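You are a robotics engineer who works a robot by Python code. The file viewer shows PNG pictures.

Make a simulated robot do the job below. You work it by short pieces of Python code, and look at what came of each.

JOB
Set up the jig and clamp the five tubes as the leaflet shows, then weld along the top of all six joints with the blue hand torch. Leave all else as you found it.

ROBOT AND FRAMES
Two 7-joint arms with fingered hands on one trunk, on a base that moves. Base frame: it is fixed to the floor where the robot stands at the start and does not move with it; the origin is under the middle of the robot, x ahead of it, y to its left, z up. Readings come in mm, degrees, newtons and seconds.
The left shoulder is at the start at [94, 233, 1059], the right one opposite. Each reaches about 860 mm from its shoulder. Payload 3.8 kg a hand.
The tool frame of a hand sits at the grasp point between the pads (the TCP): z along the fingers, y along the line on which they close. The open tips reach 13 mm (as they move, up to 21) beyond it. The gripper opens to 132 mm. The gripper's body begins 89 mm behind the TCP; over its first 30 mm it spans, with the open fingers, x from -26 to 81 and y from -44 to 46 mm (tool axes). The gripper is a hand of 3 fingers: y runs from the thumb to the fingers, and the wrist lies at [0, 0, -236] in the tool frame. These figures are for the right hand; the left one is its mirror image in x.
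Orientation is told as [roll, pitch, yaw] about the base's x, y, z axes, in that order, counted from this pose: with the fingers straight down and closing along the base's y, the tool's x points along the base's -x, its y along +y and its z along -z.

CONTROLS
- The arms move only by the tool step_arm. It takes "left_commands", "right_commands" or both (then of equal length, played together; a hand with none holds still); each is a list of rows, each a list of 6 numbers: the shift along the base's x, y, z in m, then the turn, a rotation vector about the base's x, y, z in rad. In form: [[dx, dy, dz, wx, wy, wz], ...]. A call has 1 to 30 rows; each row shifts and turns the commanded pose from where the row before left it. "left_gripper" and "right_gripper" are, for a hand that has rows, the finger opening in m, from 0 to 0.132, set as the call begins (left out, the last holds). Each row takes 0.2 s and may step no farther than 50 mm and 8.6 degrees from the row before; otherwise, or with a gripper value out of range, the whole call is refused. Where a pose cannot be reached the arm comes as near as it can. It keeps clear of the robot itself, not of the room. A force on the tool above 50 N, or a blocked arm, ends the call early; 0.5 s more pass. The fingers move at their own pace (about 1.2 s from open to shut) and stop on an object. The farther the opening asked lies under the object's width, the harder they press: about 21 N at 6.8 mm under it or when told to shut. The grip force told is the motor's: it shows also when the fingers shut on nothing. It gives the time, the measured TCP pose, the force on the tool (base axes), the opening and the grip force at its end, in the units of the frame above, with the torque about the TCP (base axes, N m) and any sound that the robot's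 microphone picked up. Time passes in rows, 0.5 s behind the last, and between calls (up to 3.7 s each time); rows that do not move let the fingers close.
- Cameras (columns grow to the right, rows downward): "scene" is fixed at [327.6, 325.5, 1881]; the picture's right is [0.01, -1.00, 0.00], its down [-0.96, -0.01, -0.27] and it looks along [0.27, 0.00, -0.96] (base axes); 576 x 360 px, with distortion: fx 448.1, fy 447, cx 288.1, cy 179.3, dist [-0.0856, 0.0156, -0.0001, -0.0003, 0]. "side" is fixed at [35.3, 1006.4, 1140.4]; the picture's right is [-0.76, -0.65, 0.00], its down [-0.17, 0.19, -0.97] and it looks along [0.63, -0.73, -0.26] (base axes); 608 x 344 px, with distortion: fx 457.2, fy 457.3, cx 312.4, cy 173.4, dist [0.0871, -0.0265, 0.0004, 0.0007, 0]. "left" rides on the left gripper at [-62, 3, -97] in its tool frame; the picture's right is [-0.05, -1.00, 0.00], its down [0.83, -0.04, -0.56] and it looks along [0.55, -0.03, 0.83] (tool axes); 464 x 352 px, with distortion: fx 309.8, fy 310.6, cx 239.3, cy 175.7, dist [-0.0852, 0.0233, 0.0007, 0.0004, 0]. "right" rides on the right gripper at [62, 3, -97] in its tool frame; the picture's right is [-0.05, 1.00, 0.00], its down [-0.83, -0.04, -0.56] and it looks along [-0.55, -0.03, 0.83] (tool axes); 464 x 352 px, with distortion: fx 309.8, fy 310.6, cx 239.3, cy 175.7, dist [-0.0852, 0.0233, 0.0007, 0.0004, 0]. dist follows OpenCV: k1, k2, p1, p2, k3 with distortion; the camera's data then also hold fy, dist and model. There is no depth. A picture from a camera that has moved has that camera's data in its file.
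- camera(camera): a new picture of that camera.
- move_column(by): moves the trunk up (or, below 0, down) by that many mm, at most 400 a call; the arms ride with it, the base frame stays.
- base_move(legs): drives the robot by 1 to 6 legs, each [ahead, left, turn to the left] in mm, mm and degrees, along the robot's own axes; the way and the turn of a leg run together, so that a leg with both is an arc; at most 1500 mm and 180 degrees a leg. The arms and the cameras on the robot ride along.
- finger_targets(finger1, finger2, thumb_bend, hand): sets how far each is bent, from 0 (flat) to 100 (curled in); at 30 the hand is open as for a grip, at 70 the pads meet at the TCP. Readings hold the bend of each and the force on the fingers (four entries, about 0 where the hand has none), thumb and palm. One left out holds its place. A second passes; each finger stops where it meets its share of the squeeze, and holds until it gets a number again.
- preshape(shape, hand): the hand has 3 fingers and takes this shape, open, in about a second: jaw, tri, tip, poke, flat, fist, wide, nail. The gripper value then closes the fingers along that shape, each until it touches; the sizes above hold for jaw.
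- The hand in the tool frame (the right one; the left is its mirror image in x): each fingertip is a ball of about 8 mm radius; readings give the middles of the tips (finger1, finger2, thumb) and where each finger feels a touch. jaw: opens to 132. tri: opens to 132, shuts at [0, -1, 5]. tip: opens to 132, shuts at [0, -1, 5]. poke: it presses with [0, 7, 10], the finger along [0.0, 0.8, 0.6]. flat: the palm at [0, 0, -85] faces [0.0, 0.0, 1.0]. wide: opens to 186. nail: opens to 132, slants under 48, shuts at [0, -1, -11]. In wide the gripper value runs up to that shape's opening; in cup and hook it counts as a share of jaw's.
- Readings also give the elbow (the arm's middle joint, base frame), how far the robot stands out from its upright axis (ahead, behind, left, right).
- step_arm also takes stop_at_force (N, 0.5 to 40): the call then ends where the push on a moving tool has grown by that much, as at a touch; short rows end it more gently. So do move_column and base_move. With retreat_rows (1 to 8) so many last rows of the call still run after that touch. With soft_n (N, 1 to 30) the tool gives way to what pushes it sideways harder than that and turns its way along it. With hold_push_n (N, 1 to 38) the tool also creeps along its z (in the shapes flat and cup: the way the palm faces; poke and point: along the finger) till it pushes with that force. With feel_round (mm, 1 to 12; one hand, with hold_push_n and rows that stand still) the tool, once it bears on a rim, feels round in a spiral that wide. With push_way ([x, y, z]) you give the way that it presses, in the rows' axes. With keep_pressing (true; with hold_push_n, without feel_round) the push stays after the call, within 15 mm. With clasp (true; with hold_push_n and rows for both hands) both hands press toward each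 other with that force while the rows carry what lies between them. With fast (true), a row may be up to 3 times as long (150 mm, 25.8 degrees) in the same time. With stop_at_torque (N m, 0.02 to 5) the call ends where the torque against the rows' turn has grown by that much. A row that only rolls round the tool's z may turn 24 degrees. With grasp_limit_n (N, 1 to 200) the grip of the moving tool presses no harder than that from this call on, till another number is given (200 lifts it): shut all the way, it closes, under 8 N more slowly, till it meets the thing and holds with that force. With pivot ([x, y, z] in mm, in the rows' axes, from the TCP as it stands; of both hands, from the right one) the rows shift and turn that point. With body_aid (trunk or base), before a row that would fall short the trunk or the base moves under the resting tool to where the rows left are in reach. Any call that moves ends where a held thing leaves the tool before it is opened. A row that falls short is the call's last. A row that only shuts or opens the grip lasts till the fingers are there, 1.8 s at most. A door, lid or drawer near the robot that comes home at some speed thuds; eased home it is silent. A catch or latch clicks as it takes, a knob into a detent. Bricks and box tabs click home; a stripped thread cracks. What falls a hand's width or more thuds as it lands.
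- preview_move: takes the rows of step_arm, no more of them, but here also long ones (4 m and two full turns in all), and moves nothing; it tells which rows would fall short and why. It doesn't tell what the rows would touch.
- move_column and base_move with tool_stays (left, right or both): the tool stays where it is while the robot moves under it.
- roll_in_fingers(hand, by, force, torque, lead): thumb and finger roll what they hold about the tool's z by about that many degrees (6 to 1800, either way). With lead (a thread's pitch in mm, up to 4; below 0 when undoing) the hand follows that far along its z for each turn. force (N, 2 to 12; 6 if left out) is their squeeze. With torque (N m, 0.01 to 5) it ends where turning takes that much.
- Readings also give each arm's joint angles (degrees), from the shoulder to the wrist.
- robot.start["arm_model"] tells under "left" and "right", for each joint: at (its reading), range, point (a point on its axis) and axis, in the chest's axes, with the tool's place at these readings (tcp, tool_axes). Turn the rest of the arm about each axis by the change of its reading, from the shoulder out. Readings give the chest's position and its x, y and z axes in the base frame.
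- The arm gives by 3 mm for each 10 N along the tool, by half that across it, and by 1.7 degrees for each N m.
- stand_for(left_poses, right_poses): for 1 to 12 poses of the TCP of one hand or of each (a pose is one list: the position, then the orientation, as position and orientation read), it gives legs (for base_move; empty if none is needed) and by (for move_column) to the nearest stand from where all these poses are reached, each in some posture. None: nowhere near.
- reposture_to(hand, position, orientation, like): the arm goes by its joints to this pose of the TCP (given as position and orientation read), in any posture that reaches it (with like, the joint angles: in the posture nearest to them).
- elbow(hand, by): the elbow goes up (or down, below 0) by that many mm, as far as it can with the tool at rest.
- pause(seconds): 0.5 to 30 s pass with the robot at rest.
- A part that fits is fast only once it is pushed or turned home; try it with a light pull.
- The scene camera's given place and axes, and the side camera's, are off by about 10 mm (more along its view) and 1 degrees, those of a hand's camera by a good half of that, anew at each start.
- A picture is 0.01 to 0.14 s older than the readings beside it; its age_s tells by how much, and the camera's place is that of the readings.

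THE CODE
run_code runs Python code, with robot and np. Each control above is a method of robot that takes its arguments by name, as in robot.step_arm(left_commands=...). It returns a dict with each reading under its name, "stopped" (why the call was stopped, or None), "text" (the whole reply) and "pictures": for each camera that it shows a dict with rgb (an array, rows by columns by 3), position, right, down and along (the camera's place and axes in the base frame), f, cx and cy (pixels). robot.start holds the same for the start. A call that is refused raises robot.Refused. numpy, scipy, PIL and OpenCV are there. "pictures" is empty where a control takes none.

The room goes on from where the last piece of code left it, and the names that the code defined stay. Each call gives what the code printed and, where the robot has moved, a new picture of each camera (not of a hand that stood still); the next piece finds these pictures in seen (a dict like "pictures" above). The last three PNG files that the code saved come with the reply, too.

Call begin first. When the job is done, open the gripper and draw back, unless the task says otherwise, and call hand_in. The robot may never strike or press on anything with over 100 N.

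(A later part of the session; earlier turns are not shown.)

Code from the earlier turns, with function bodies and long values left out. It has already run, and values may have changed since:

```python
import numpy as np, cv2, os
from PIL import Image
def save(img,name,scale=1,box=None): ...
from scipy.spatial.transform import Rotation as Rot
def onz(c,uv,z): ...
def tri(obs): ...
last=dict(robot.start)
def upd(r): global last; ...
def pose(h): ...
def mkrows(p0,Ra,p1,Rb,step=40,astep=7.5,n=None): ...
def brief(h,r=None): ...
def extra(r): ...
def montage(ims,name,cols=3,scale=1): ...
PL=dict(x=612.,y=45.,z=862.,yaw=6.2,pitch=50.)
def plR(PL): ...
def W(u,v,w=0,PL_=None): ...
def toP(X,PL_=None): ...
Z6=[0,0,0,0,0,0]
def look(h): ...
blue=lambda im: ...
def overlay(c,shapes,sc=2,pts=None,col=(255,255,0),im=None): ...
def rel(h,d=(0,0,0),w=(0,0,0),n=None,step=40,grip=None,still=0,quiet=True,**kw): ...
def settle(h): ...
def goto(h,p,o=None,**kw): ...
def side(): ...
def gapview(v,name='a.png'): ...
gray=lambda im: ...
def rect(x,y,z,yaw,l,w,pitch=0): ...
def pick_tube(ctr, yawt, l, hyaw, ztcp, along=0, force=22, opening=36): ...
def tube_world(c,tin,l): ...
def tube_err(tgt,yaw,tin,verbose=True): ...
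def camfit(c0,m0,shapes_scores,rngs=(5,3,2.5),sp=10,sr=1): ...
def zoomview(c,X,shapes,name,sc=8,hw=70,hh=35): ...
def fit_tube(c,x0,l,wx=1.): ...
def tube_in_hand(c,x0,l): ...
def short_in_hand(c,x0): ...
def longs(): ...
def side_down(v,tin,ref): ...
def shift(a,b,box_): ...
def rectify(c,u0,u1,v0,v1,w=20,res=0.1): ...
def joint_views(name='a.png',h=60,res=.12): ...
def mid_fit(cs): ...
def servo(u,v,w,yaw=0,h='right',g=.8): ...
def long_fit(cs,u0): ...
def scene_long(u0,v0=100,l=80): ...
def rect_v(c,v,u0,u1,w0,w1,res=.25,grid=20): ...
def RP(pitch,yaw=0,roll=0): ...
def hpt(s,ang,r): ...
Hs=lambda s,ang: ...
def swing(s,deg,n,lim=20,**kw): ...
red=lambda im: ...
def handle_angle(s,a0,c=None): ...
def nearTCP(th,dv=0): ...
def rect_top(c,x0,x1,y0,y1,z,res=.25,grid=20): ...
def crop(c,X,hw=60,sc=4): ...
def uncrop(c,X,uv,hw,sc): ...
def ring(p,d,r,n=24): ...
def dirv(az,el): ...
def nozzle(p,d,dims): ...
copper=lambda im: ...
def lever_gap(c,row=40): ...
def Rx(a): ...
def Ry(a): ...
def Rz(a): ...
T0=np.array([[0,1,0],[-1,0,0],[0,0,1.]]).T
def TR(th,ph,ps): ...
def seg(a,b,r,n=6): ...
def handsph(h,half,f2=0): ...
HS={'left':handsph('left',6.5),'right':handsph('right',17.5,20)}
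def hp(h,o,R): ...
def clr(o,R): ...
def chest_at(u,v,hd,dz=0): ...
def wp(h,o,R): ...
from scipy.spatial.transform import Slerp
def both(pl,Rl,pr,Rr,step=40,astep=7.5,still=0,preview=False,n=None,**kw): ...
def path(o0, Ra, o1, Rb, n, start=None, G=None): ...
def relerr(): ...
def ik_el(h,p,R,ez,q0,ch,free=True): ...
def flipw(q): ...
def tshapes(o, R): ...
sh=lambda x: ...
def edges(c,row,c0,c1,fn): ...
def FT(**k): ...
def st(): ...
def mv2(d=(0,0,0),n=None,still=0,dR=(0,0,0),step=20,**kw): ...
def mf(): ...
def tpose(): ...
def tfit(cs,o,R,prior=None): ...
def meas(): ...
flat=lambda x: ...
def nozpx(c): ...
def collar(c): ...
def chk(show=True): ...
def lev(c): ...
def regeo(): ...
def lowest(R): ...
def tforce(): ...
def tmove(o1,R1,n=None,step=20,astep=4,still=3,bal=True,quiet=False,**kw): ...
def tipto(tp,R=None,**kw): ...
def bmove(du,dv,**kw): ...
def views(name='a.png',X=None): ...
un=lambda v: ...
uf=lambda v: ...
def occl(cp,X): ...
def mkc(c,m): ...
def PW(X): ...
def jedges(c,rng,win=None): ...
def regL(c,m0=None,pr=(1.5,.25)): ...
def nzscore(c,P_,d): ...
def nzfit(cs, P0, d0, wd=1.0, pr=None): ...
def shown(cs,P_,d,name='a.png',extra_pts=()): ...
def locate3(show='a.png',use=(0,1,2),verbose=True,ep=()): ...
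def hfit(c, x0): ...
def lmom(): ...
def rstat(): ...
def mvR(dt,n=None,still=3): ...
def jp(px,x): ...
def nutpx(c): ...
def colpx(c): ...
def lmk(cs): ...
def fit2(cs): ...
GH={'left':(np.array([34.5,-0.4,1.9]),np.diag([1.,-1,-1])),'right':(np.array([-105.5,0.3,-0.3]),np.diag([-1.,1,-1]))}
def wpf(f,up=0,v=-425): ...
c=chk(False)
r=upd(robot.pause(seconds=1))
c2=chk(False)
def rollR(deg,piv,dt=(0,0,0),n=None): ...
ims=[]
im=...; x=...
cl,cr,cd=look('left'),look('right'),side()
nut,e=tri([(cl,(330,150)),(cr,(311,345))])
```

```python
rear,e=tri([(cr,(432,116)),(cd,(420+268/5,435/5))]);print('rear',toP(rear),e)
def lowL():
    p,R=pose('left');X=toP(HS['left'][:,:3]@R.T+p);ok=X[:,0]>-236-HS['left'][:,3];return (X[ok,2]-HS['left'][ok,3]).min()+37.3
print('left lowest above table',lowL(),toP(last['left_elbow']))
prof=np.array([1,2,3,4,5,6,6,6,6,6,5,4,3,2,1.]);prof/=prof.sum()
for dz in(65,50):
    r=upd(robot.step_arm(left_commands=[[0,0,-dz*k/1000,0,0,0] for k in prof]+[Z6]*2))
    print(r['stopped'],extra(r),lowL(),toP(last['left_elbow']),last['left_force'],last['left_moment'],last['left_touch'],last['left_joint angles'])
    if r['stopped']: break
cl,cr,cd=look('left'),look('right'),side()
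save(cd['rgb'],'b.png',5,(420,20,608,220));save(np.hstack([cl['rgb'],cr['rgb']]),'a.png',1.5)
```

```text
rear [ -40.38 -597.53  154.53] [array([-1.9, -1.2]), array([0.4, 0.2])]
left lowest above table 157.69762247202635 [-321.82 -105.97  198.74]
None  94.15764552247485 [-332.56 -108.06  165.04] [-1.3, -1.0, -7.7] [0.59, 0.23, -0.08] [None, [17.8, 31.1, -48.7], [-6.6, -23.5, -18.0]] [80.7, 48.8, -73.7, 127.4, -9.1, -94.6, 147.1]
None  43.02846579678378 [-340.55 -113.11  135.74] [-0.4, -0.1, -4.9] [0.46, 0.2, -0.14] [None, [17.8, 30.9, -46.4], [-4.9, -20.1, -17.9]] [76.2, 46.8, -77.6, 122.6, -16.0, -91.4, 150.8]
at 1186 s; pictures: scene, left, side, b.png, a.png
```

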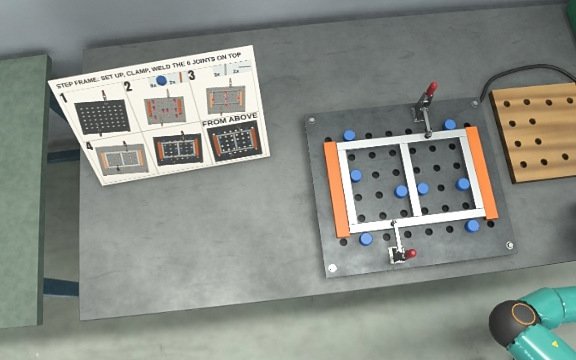

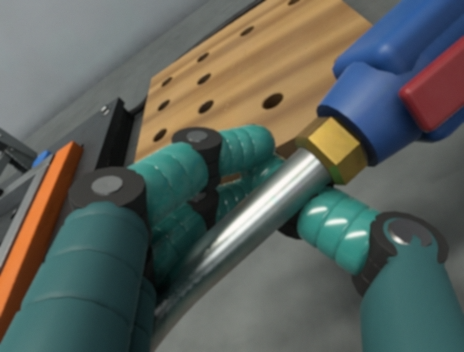

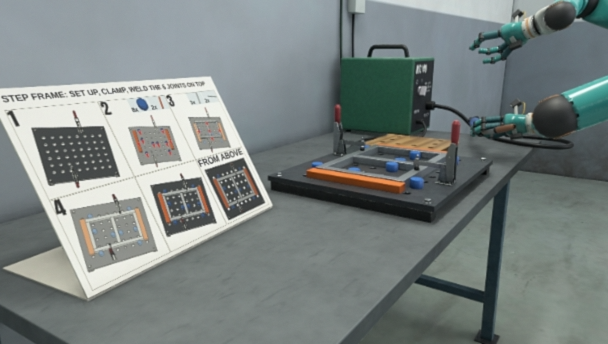

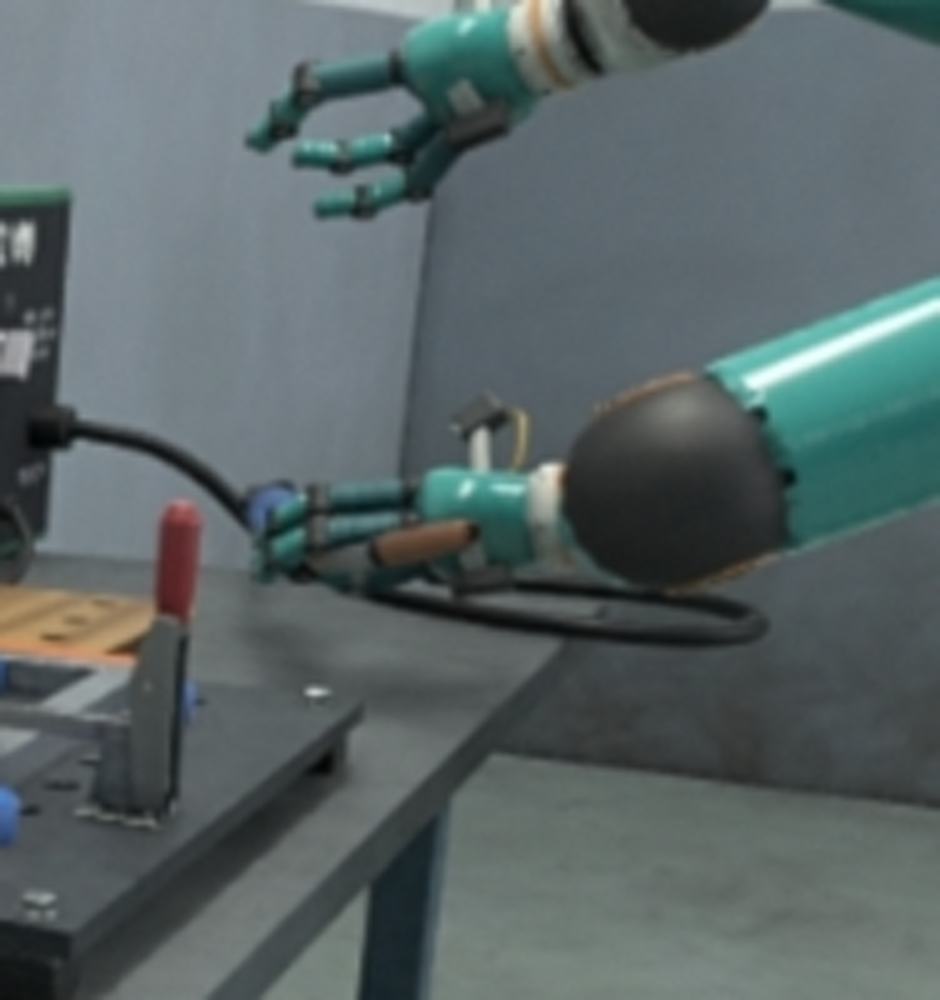

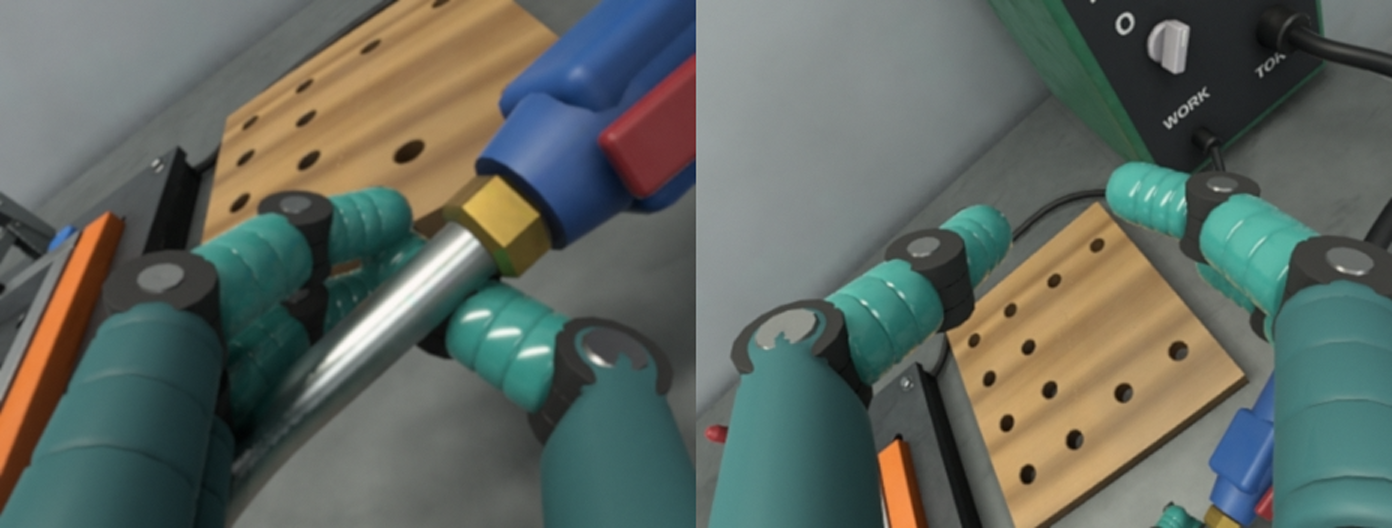

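```python
def rotL(axis,deg,piv_tool,d=(0,0,0),n=10,**kw):
    p,R=pose('left');c=p+R@np.array(piv_tool,float);rows=[];pv,Rv=p,R;ax=plR(PL)@np.array(axis,float);ax/=np.linalg.norm(ax);dw=plR(PL)@np.array(d,float)
    for k in range(1,n+1):
        f=(1-np.cos(np.pi*k/n))/2;Q=Rot.from_rotvec(ax*np.radians(deg*f)).as_matrix();pn=c+Q@(p-c)+dw*f;Rn=Q@R;rows+=mkrows(pv,Rv,pn,Rn,n=1);pv,Rv=pn,Rn
    r=upd(robot.step_arm(left_commands=rows+[Z6]*3,**kw))
    print(r['stopped'],extra(r),'low',round(lowL(),1),'F',last['left_mean force'],last['left_moment'],last['left_finger forces'][:5],last['left_touch'],'elbow',toP(last['left_elbow']).round());return r
goto('right',W(-110,-640,290),plR(PL)@Rz(20)@T0@GH['right'][1],grip=100)
at=np.array([-0.43,0.90,0]);bt=np.array([-0.90,-0.43,0])
r=rotL(bt,-12,(4,-2,-30),d=(0,0,-18))
cl,cd=look('left'),side()
save(cd['rgb'],'b.png',5,(420,20,608,220));save(cl['rgb'],'a.png',1.5)
```

```text
right p [588.9, -604.5, 1148.4] o [-0.3, -0.2, 117.2] F [-0.1, 0.5, 0.5] M [0.04, 0.02, 0.03] gap 97.9 gf 0.0 stop None t 1188.2
None  low 19.3 F [-0.21, -0.42, -4.98] [0.11, 0.0, -0.12] [0.0, 2.0, 0.0, 0.0, 3.5] [None, [20.8, 30.8, -45.9], [-4.5, -15.0, -17.3]] elbow [-331. -121.  141.]
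at 1191 s; pictures: scene, right, left, side, b.png, a.png
```

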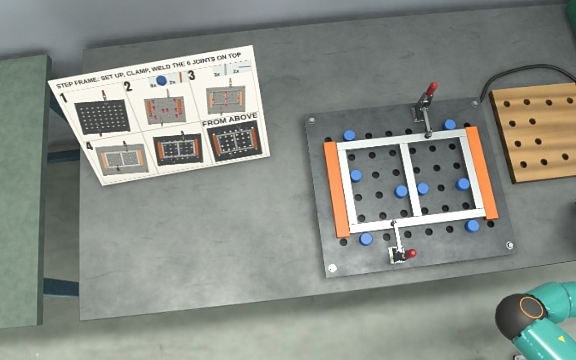

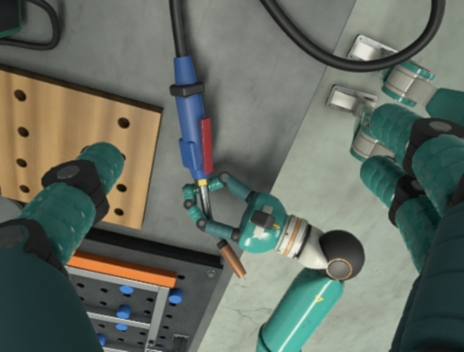

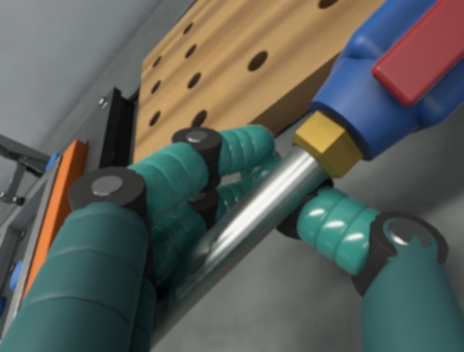

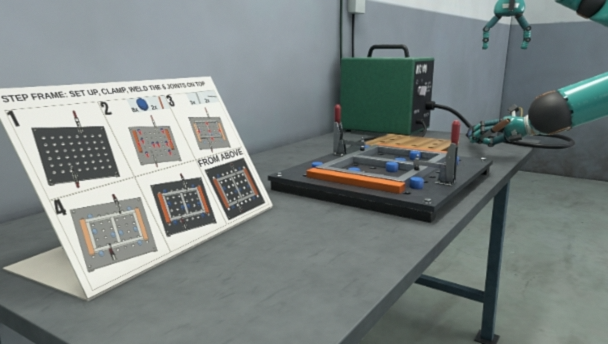

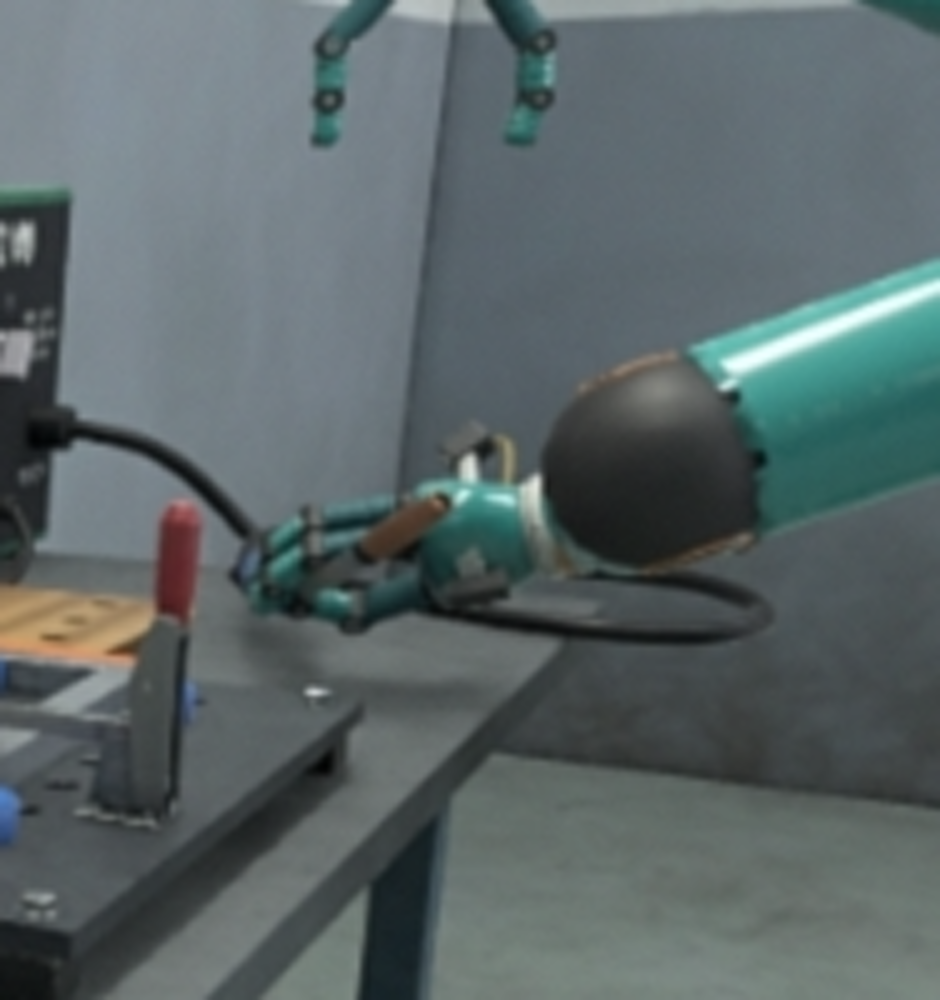

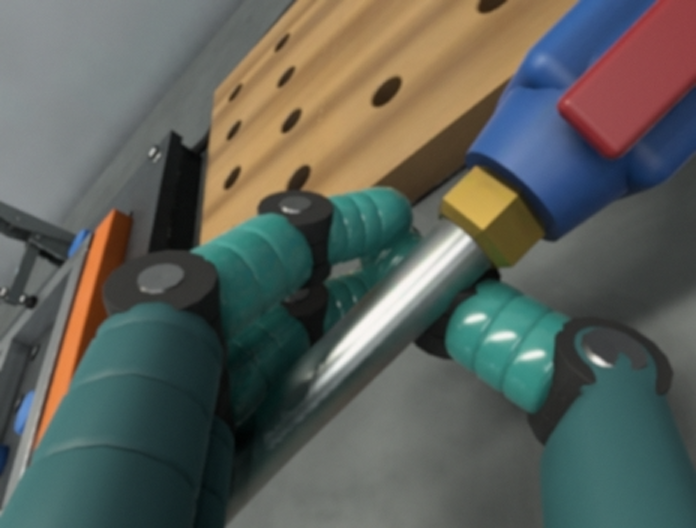

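```python
p,R=pose('left');N0=toP(p+R@np.array([4,-2,-28.]));Ra=plR(PL).T@R;print(N0)
Rb=Rz(24)@T0@GH['left'][1];slr=Slerp([0,1],Rot.from_matrix([Ra,Rb]))
print(np.degrees(Rot.from_matrix(Rb@Ra.T).as_rotvec()))
def Lpose(f):
    Rk=slr(f).as_matrix();nt=np.array([4,-2,-28.])*(1-f)+np.array([0,0,-9.])*f
    pk=N0-Rk@nt;low=((HS['left'][:,:3]@Rk.T+pk)[:,2]-HS['left'][:,3]).min()+37.3
    want=19*(1-f)+4*f
    return pk+[0,0,want-low],Rk,N0[2]+want-low+37.3
for f in(0,.25,.5,.75,1): print(f,Lpose(f)[0],Lpose(f)[2])
ims=[]
for f0,f1 in((0,.25),(.25,.5)):
    rows=[];pv,Rv=pose('left')
    for f in np.linspace(f0,f1,9)[1:]:
        a,b,_=Lpose(f);pn,Rn=W(*a),plR(PL)@b;rows+=mkrows(pv,Rv,pn,Rn,n=1);pv,Rv=pn,Rn
    r=upd(robot.step_arm(left_commands=rows+[Z6]*3))
    print(r['stopped'],extra(r),'low',round(lowL(),1),'F',last['left_mean force'],last['left_moment'],last['left_finger forces'][:5],last['left_touch'])
    ims+=[look('left')['rgb'],look('right')['rgb']]
    if r['stopped']:break
montage(ims,'a.png',2,1.5)
```

```text
[-128.42 -405.59   23.71]
[ 10.45  71.82 -19.31]
0 [-100.44 -405.7    18.87] 60.7475958682371
0.25 [-107.76 -407.08    2.95] 51.328853998644874
0.5 [-115.94 -407.29   -5.35] 45.68530896142136
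0.75 [-123.29 -406.66  -11.56] 38.498703046716265
1 [-128.42 -405.59  -18.8 ] 27.5
None  low 15.8 F [-0.03, 0.05, -4.48] [0.07, -0.05, -0.02] [0.0, 0.1, 0.0, 0.0, 0.1] [None, [20.8, 30.8, -45.9], [-4.5, -15.0, -17.3]]
None  low 12.4 F [0.25, -0.19, -4.59] [0.04, -0.03, 0.01] [0.1, 0.0, 0.1, 0.1, 1.1] [None, None, [-2.9, -11.4, -15.6]]
at 1196 s; pictures: scene, left, side, a.png
```

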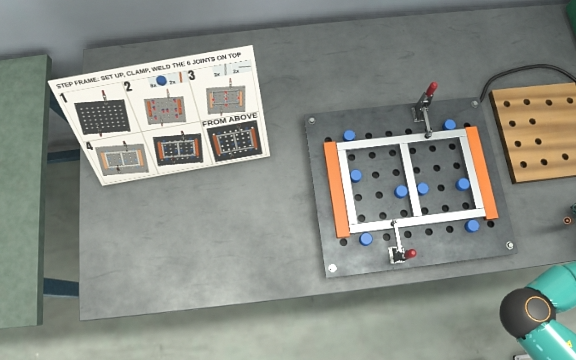

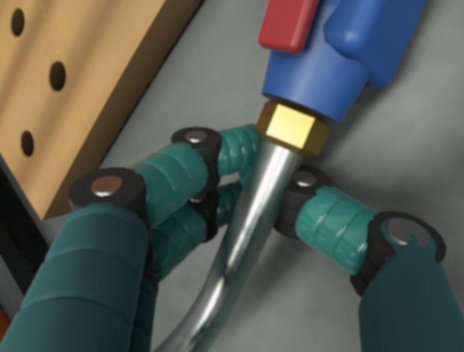

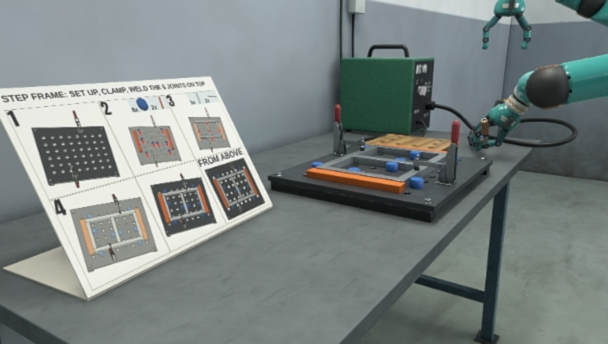

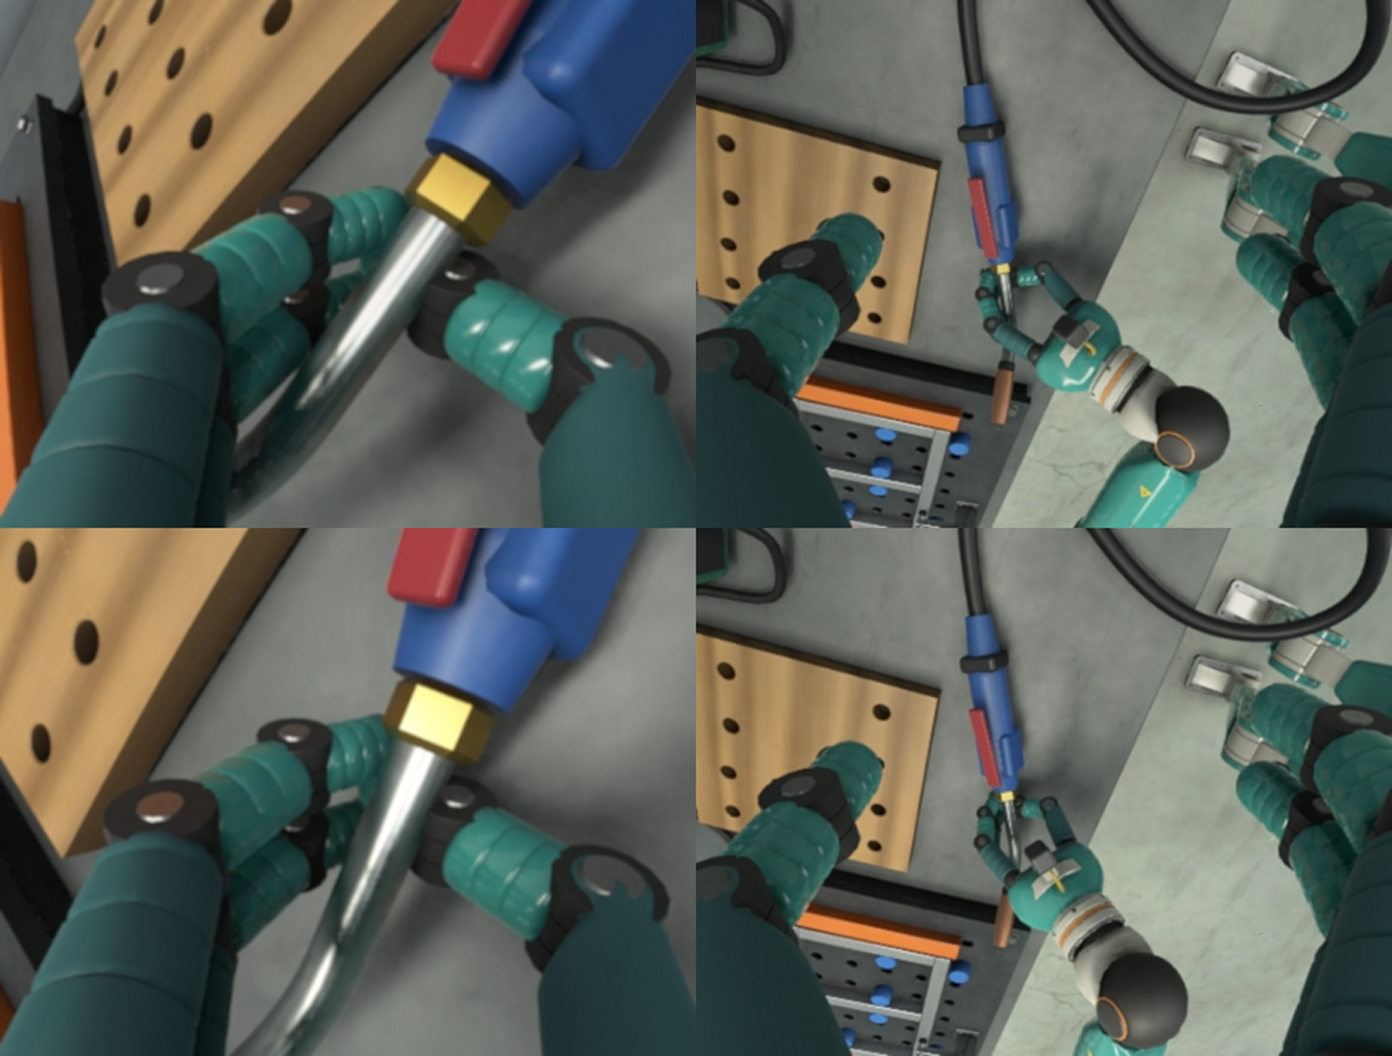

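```python
for f0,f1 in((.5,.75),(.75,1)):
    rows=[];pv,Rv=pose('left')
    for f in np.linspace(f0,f1,9)[1:]:
        a,b,_=Lpose(f);pn,Rn=W(*a),plR(PL)@b;rows+=mkrows(pv,Rv,pn,Rn,n=1);pv,Rv=pn,Rn
    r=upd(robot.step_arm(left_commands=rows+[Z6]*3))
    print(r['stopped'],extra(r),'low',round(lowL(),1),'F',last['left_mean force'],last['left_moment'],last['left_finger forces'][:5],last['left_touch'])
    if r['stopped']:break
save(np.hstack([look('left')['rgb'],look('right')['rgb']]),'a.png',1.5)
```

```text
None  low 6.5 F [0.32, -0.04, -3.93] [0.02, -0.02, 0.01] [0.0, 0.1, 0.0, 0.1, 0.2] [None, None, [-2.9, -11.4, -15.6]]
None  low 5.3 F [0.06, 0.52, -4.07] [-0.01, -0.05, 0.01] [0.0, 0.0, 0.0, 0.0, 0.0] [None, None, [-2.9, -11.4, -15.6]]
at 1200 s; pictures: scene, left, side, a.png
```

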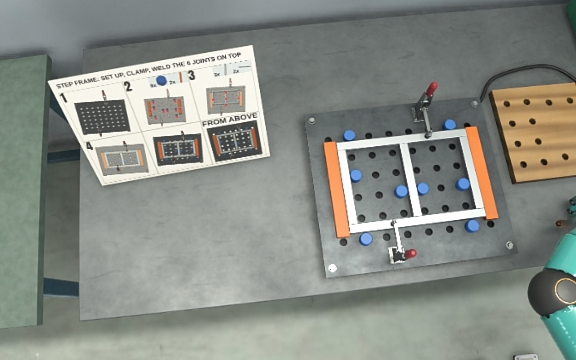

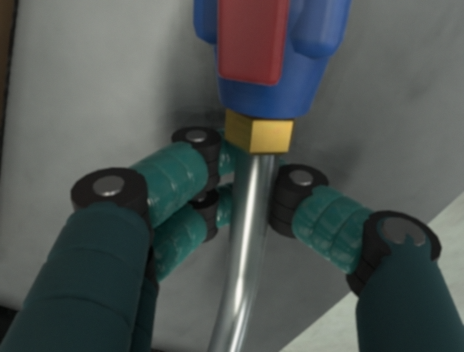

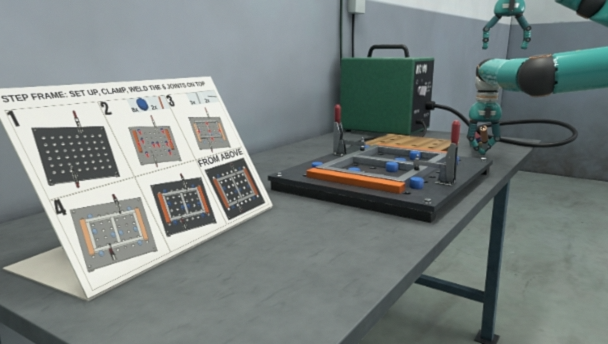

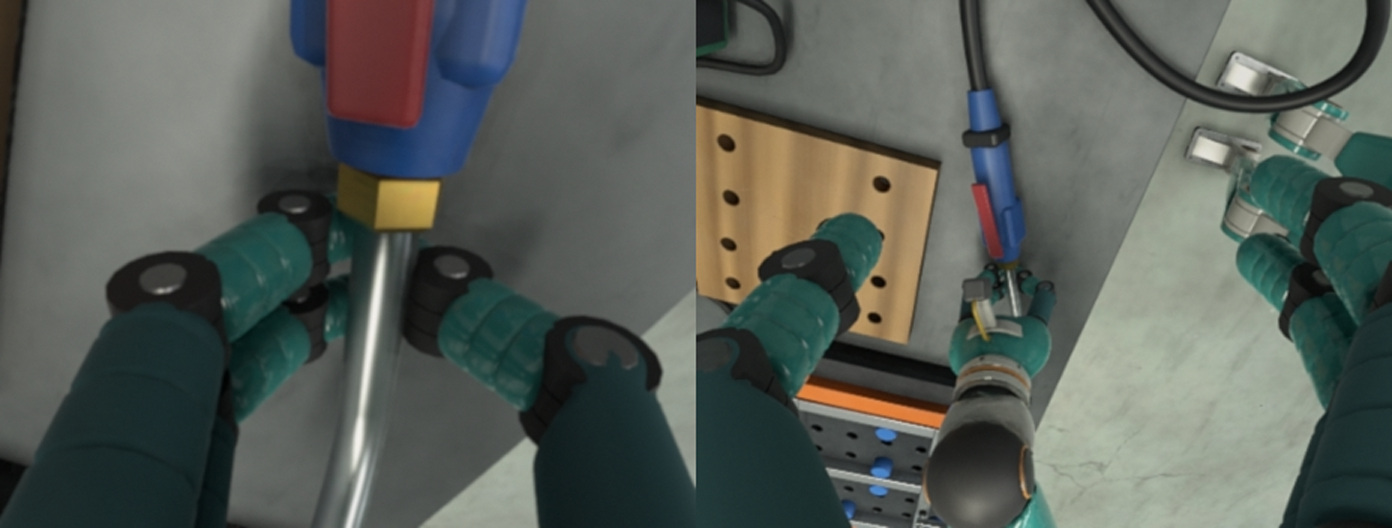

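```python
r=upd(robot.step_arm(left_commands=[[0,0,.001,0,0,0]]*3+[Z6]*2,left_gripper=.02));print(r['stopped'],extra(r),last['left_mean force'])
r=upd(robot.step_arm(left_commands=[[0,0,.001,0,0,0]]*3+[Z6]*3,left_gripper=.06));print(r['stopped'],extra(r),last['left_mean force'])
c1=look('left')
# leave upward and toward the handle's side of the nozzle
r=rel('left',[0,0,110]+plR(PL)@(-at*25),step=15,still=1,stop_at_force=4);brief('left',r)
C1=[look('left'),look('right')]
save(np.hstack([c['rgb'] for c in C1]),'a.png',1.5)
```

```text
None  [-0.01, 0.29, -0.07]
None  [-0.07, 0.41, 0.09]
left p [557.5, -393.6, 956.2] o [-0.2, 0.2, -58.8] F [-0.6, -0.6, 0.4] M [-0.02, -0.03, 0.03] gap 59.6 gf 0.1 stop None t 1207.7
at 1208 s; pictures: scene, left, side, a.png
```

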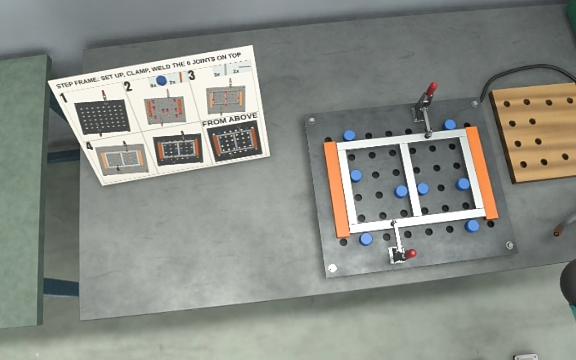

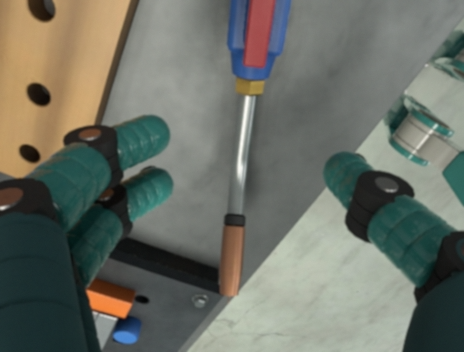

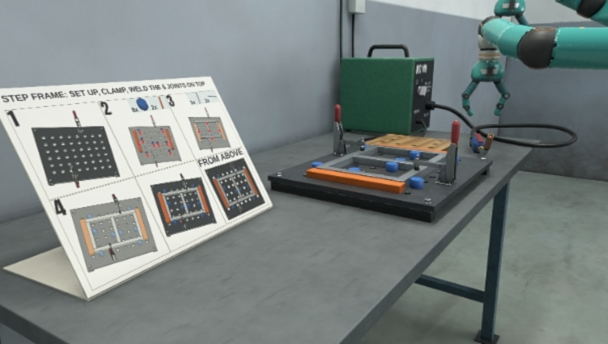

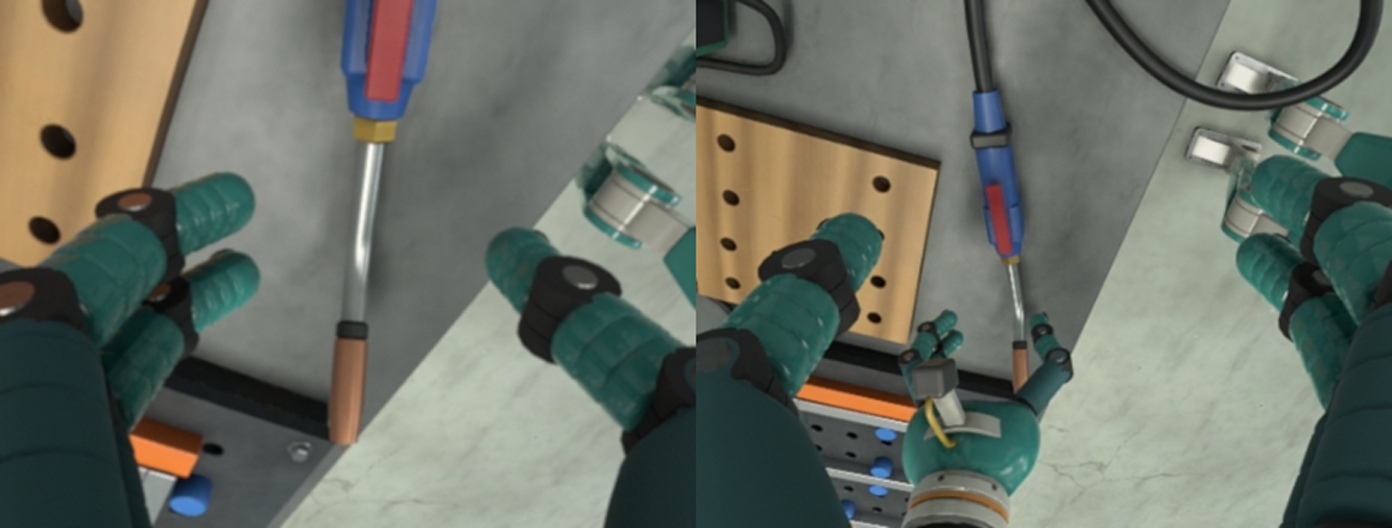

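```python
n_=toP(onz(C1[0],nutpx(C1[0]),841));c_=toP(onz(C1[1],(196,92),858));print(n_,c_)
yw=np.degrees(np.arctan2(*(n_-c_)[1::-1]))-90;Rr=Rz(yw)@T0;Or=n_+Rr[:,0]*6.4;Or[2]=-17.76;print(yw,Or)
goto('left',W(-160,-300,170),plR(PL)@T0@GH['left'][1])
p=Or+Rr@[-150,0,75];goto('right',W(*p),plR(PL)@Rr@GH['right'][1],grip=70);settle('right')
cr=look('right');Rback=Rr@Rx(90)
cone=lambda o,R:[PW(np.vstack([ring(o+R@[-152,0,0],R[:,0],15.5),ring(o+R@[-185,0,0],R[:,0],12)]))]
Image.fromarray(overlay(cr,tshapes(Or,Rback)+cone(Or,Rr),3)).save('a.png');print(last['right_joint angles'])
```

```text
[-123.4  -427.05  -16.76] [ -74.4  -553.97    0.24]
21.111684890419397 [-125.7  -421.08  -17.76]
left p [497.8, -272.1, 1026.0] o [0.1, -0.1, -82.9] F [0.1, -0.9, 0.6] M [0.01, -0.01, -0.03] gap 59.6 gf 0.1 stop None t 1209.1
right p [619.0, -517.6, 915.5] o [-0.1, 0.0, 118.1] F [-0.2, 1.1, -0.1] M [-0.02, -0.02, -0.02] gap 69.7 gf 0.1 stop None t 1211.5
[113.1, 38.1, -81.3, 66.0, 98.2, -87.2, -148.7]
at 1212 s; pictures: scene, right, left, side, a.png
```

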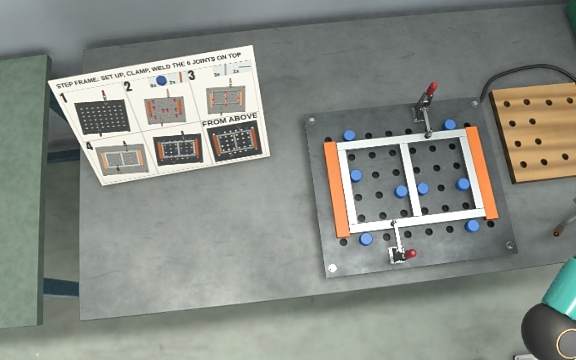

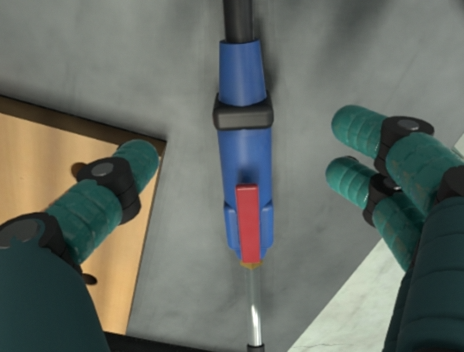

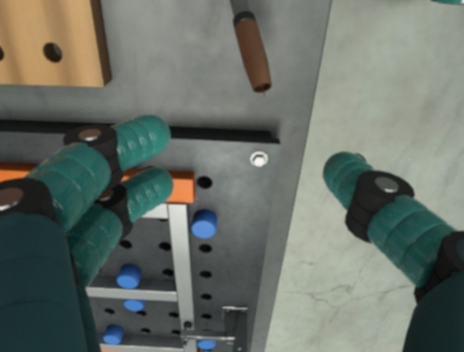

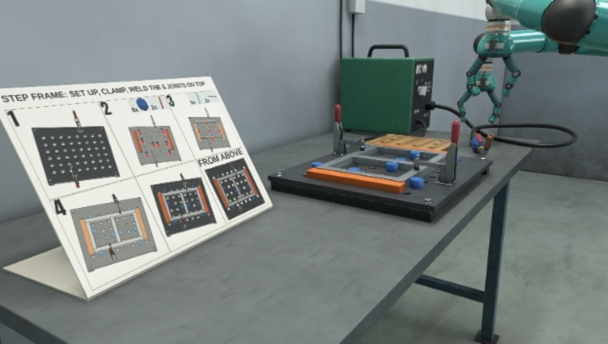

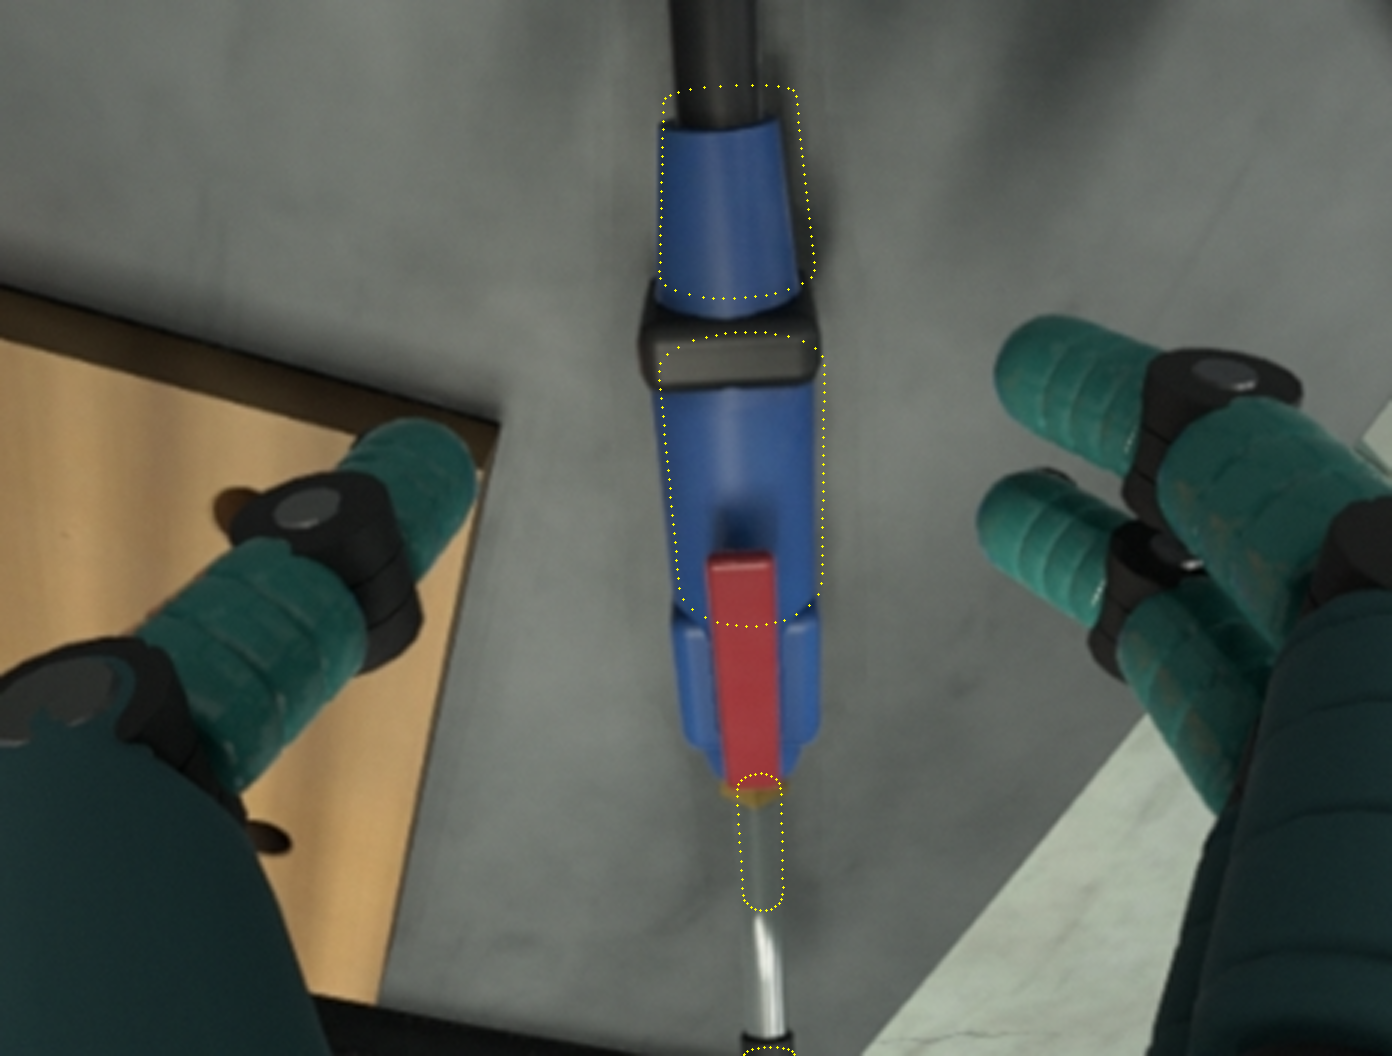

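```python
pe=[toP(onz(cr,np.array(p)/3,z)) for p,z in(((741,556),871.5),((753,788),860),((736,420),839),((720,128),839))];print(pe)
for row in(140,160,180):
    e=[edges(cr,row,210,232,blue),edges(cr,row,262,280,blue)];X=[toP(onz(cr,np.array([k,row]),839)) for k in e];print(row,np.round(e,1),(np.mean(X,0)-Or)@Rr,np.linalg.norm(X[1]-X[0]).round(1))
print([((p-Or)@Rr).round(1) for p in pe])
```

```text
[array([ -86.84, -518.15,   13.74]), array([-116.68, -441.37,    2.24]), array([ -81.95, -530.61,  -18.76]), array([ -59.57, -587.39,  -18.76])]
140 [218.1 270.9] [-117.98   -1.92   -1.  ] 34.8
160 [220.4 271. ] [-102.6    -1.76   -1.  ] 34.8
180 [222.6 271.1] [-85.91  -1.62  -1.  ] 34.8
[array([-104.6,   -1.3,   31.5]), array([-22.2,  -1.1,  20. ]), array([-117.9,   -1.4,   -1. ]), array([-179. ,   -1.8,   -1. ])]
at 1212 s; pictures: none, as the robot has not moved
```

```python
Rh=plR(PL)@Rr@GH['right'][1]
def thumb_tcp(p,h,s=87): return W(*(np.array([Or[0],Or[1],-37.26])+Rr@np.array([-s,p+53,h+4.3])))
goto('right',thumb_tcp(-24,85),Rh,grip=90);settle('right');print(last['right_fingertips'])
goto('right',thumb_tcp(-23,44.5),Rh,step=8,stop_at_force=4)
pts_=[(-20,44.5),(-17,44.5)]+[(16.8+55.7*np.sin(a),55.7*np.cos(a)) for a in np.radians(np.arange(-34,6,3.))]
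def runpts(pts_):
    rows=[];pv=pose('right')[0]
    for p,h in pts_: pn=thumb_tcp(p,h);rows.append(list(np.r_[(pn-pv)/1000,0,0,0]));pv=pn
    r=upd(robot.step_arm(right_commands=rows+[Z6]*2,stop_at_force=9));print(r['stopped'],extra(r),last['right_force'],last['right_finger forces'],last.get('right_touch'));return r
c0=look('right');r=runpts(pts_)
save(np.hstack([c0['rgb'],look('right')['rgb']]),'a.png',1.5)
```

```text
right p [563.0, -477.0, 909.3] o [0.0, 0.2, 118.2] F [0.0, 0.1, 0.2] M [0.03, 0.0, -0.03] gap 88.2 gf 0.1 stop None t 1212.7
[[12.1, 52.0, 5.0], [-11.9, 52.3, 4.9], [-0.1, -54.3, 4.1]]
right p [562.3, -477.9, 870.5] o [-0.2, -0.3, 118.1] F [0.2, -0.5, 0.7] M [0.0, -0.02, 0.02] gap 89.4 gf 0.0 stop None t 1214.9
None  [1.5, 0.4, 1.4] [0.1, 0.0, 0.0, 0.0, 1.5, 0.0] [None, None, [-1.6, -47.2, 8.9]]
at 1219 s; pictures: scene, right, side, a.png
```

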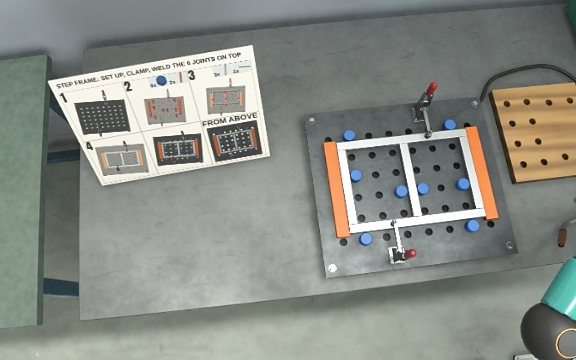

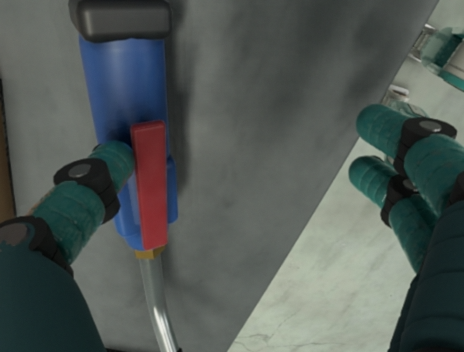

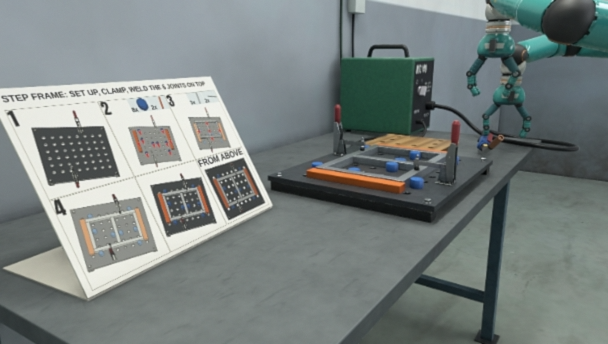

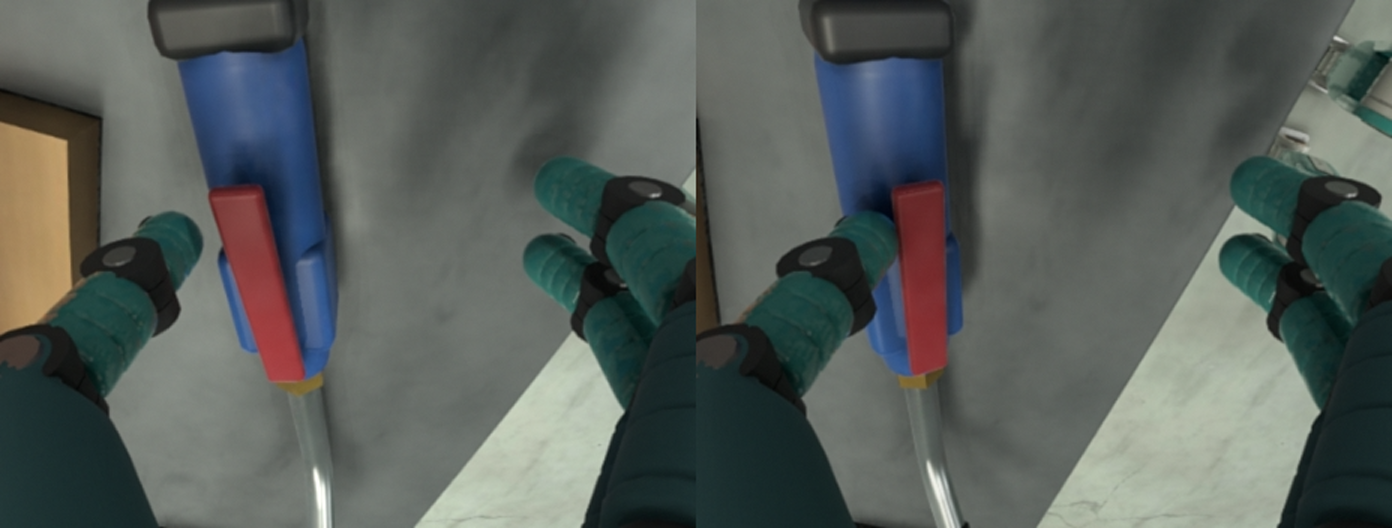

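```python
r=runpts([(16.8+55.2*np.sin(a),55.2*np.cos(a)) for a in np.radians(np.arange(8,51,3.))])
c0=look('right')
r=rel('right',[0,0,70],step=10,still=2)
save(np.hstack([c0['rgb'],look('right')['rgb']]),'a.png',1.5)
```

```text
None  [-1.0, -0.9, 5.0] [0.0, 0.0, 0.0, 0.0, 5.4, 0.1] [None, None, [4.8, -61.6, 13.2]]
at 1225 s; pictures: scene, right, side, a.png
```

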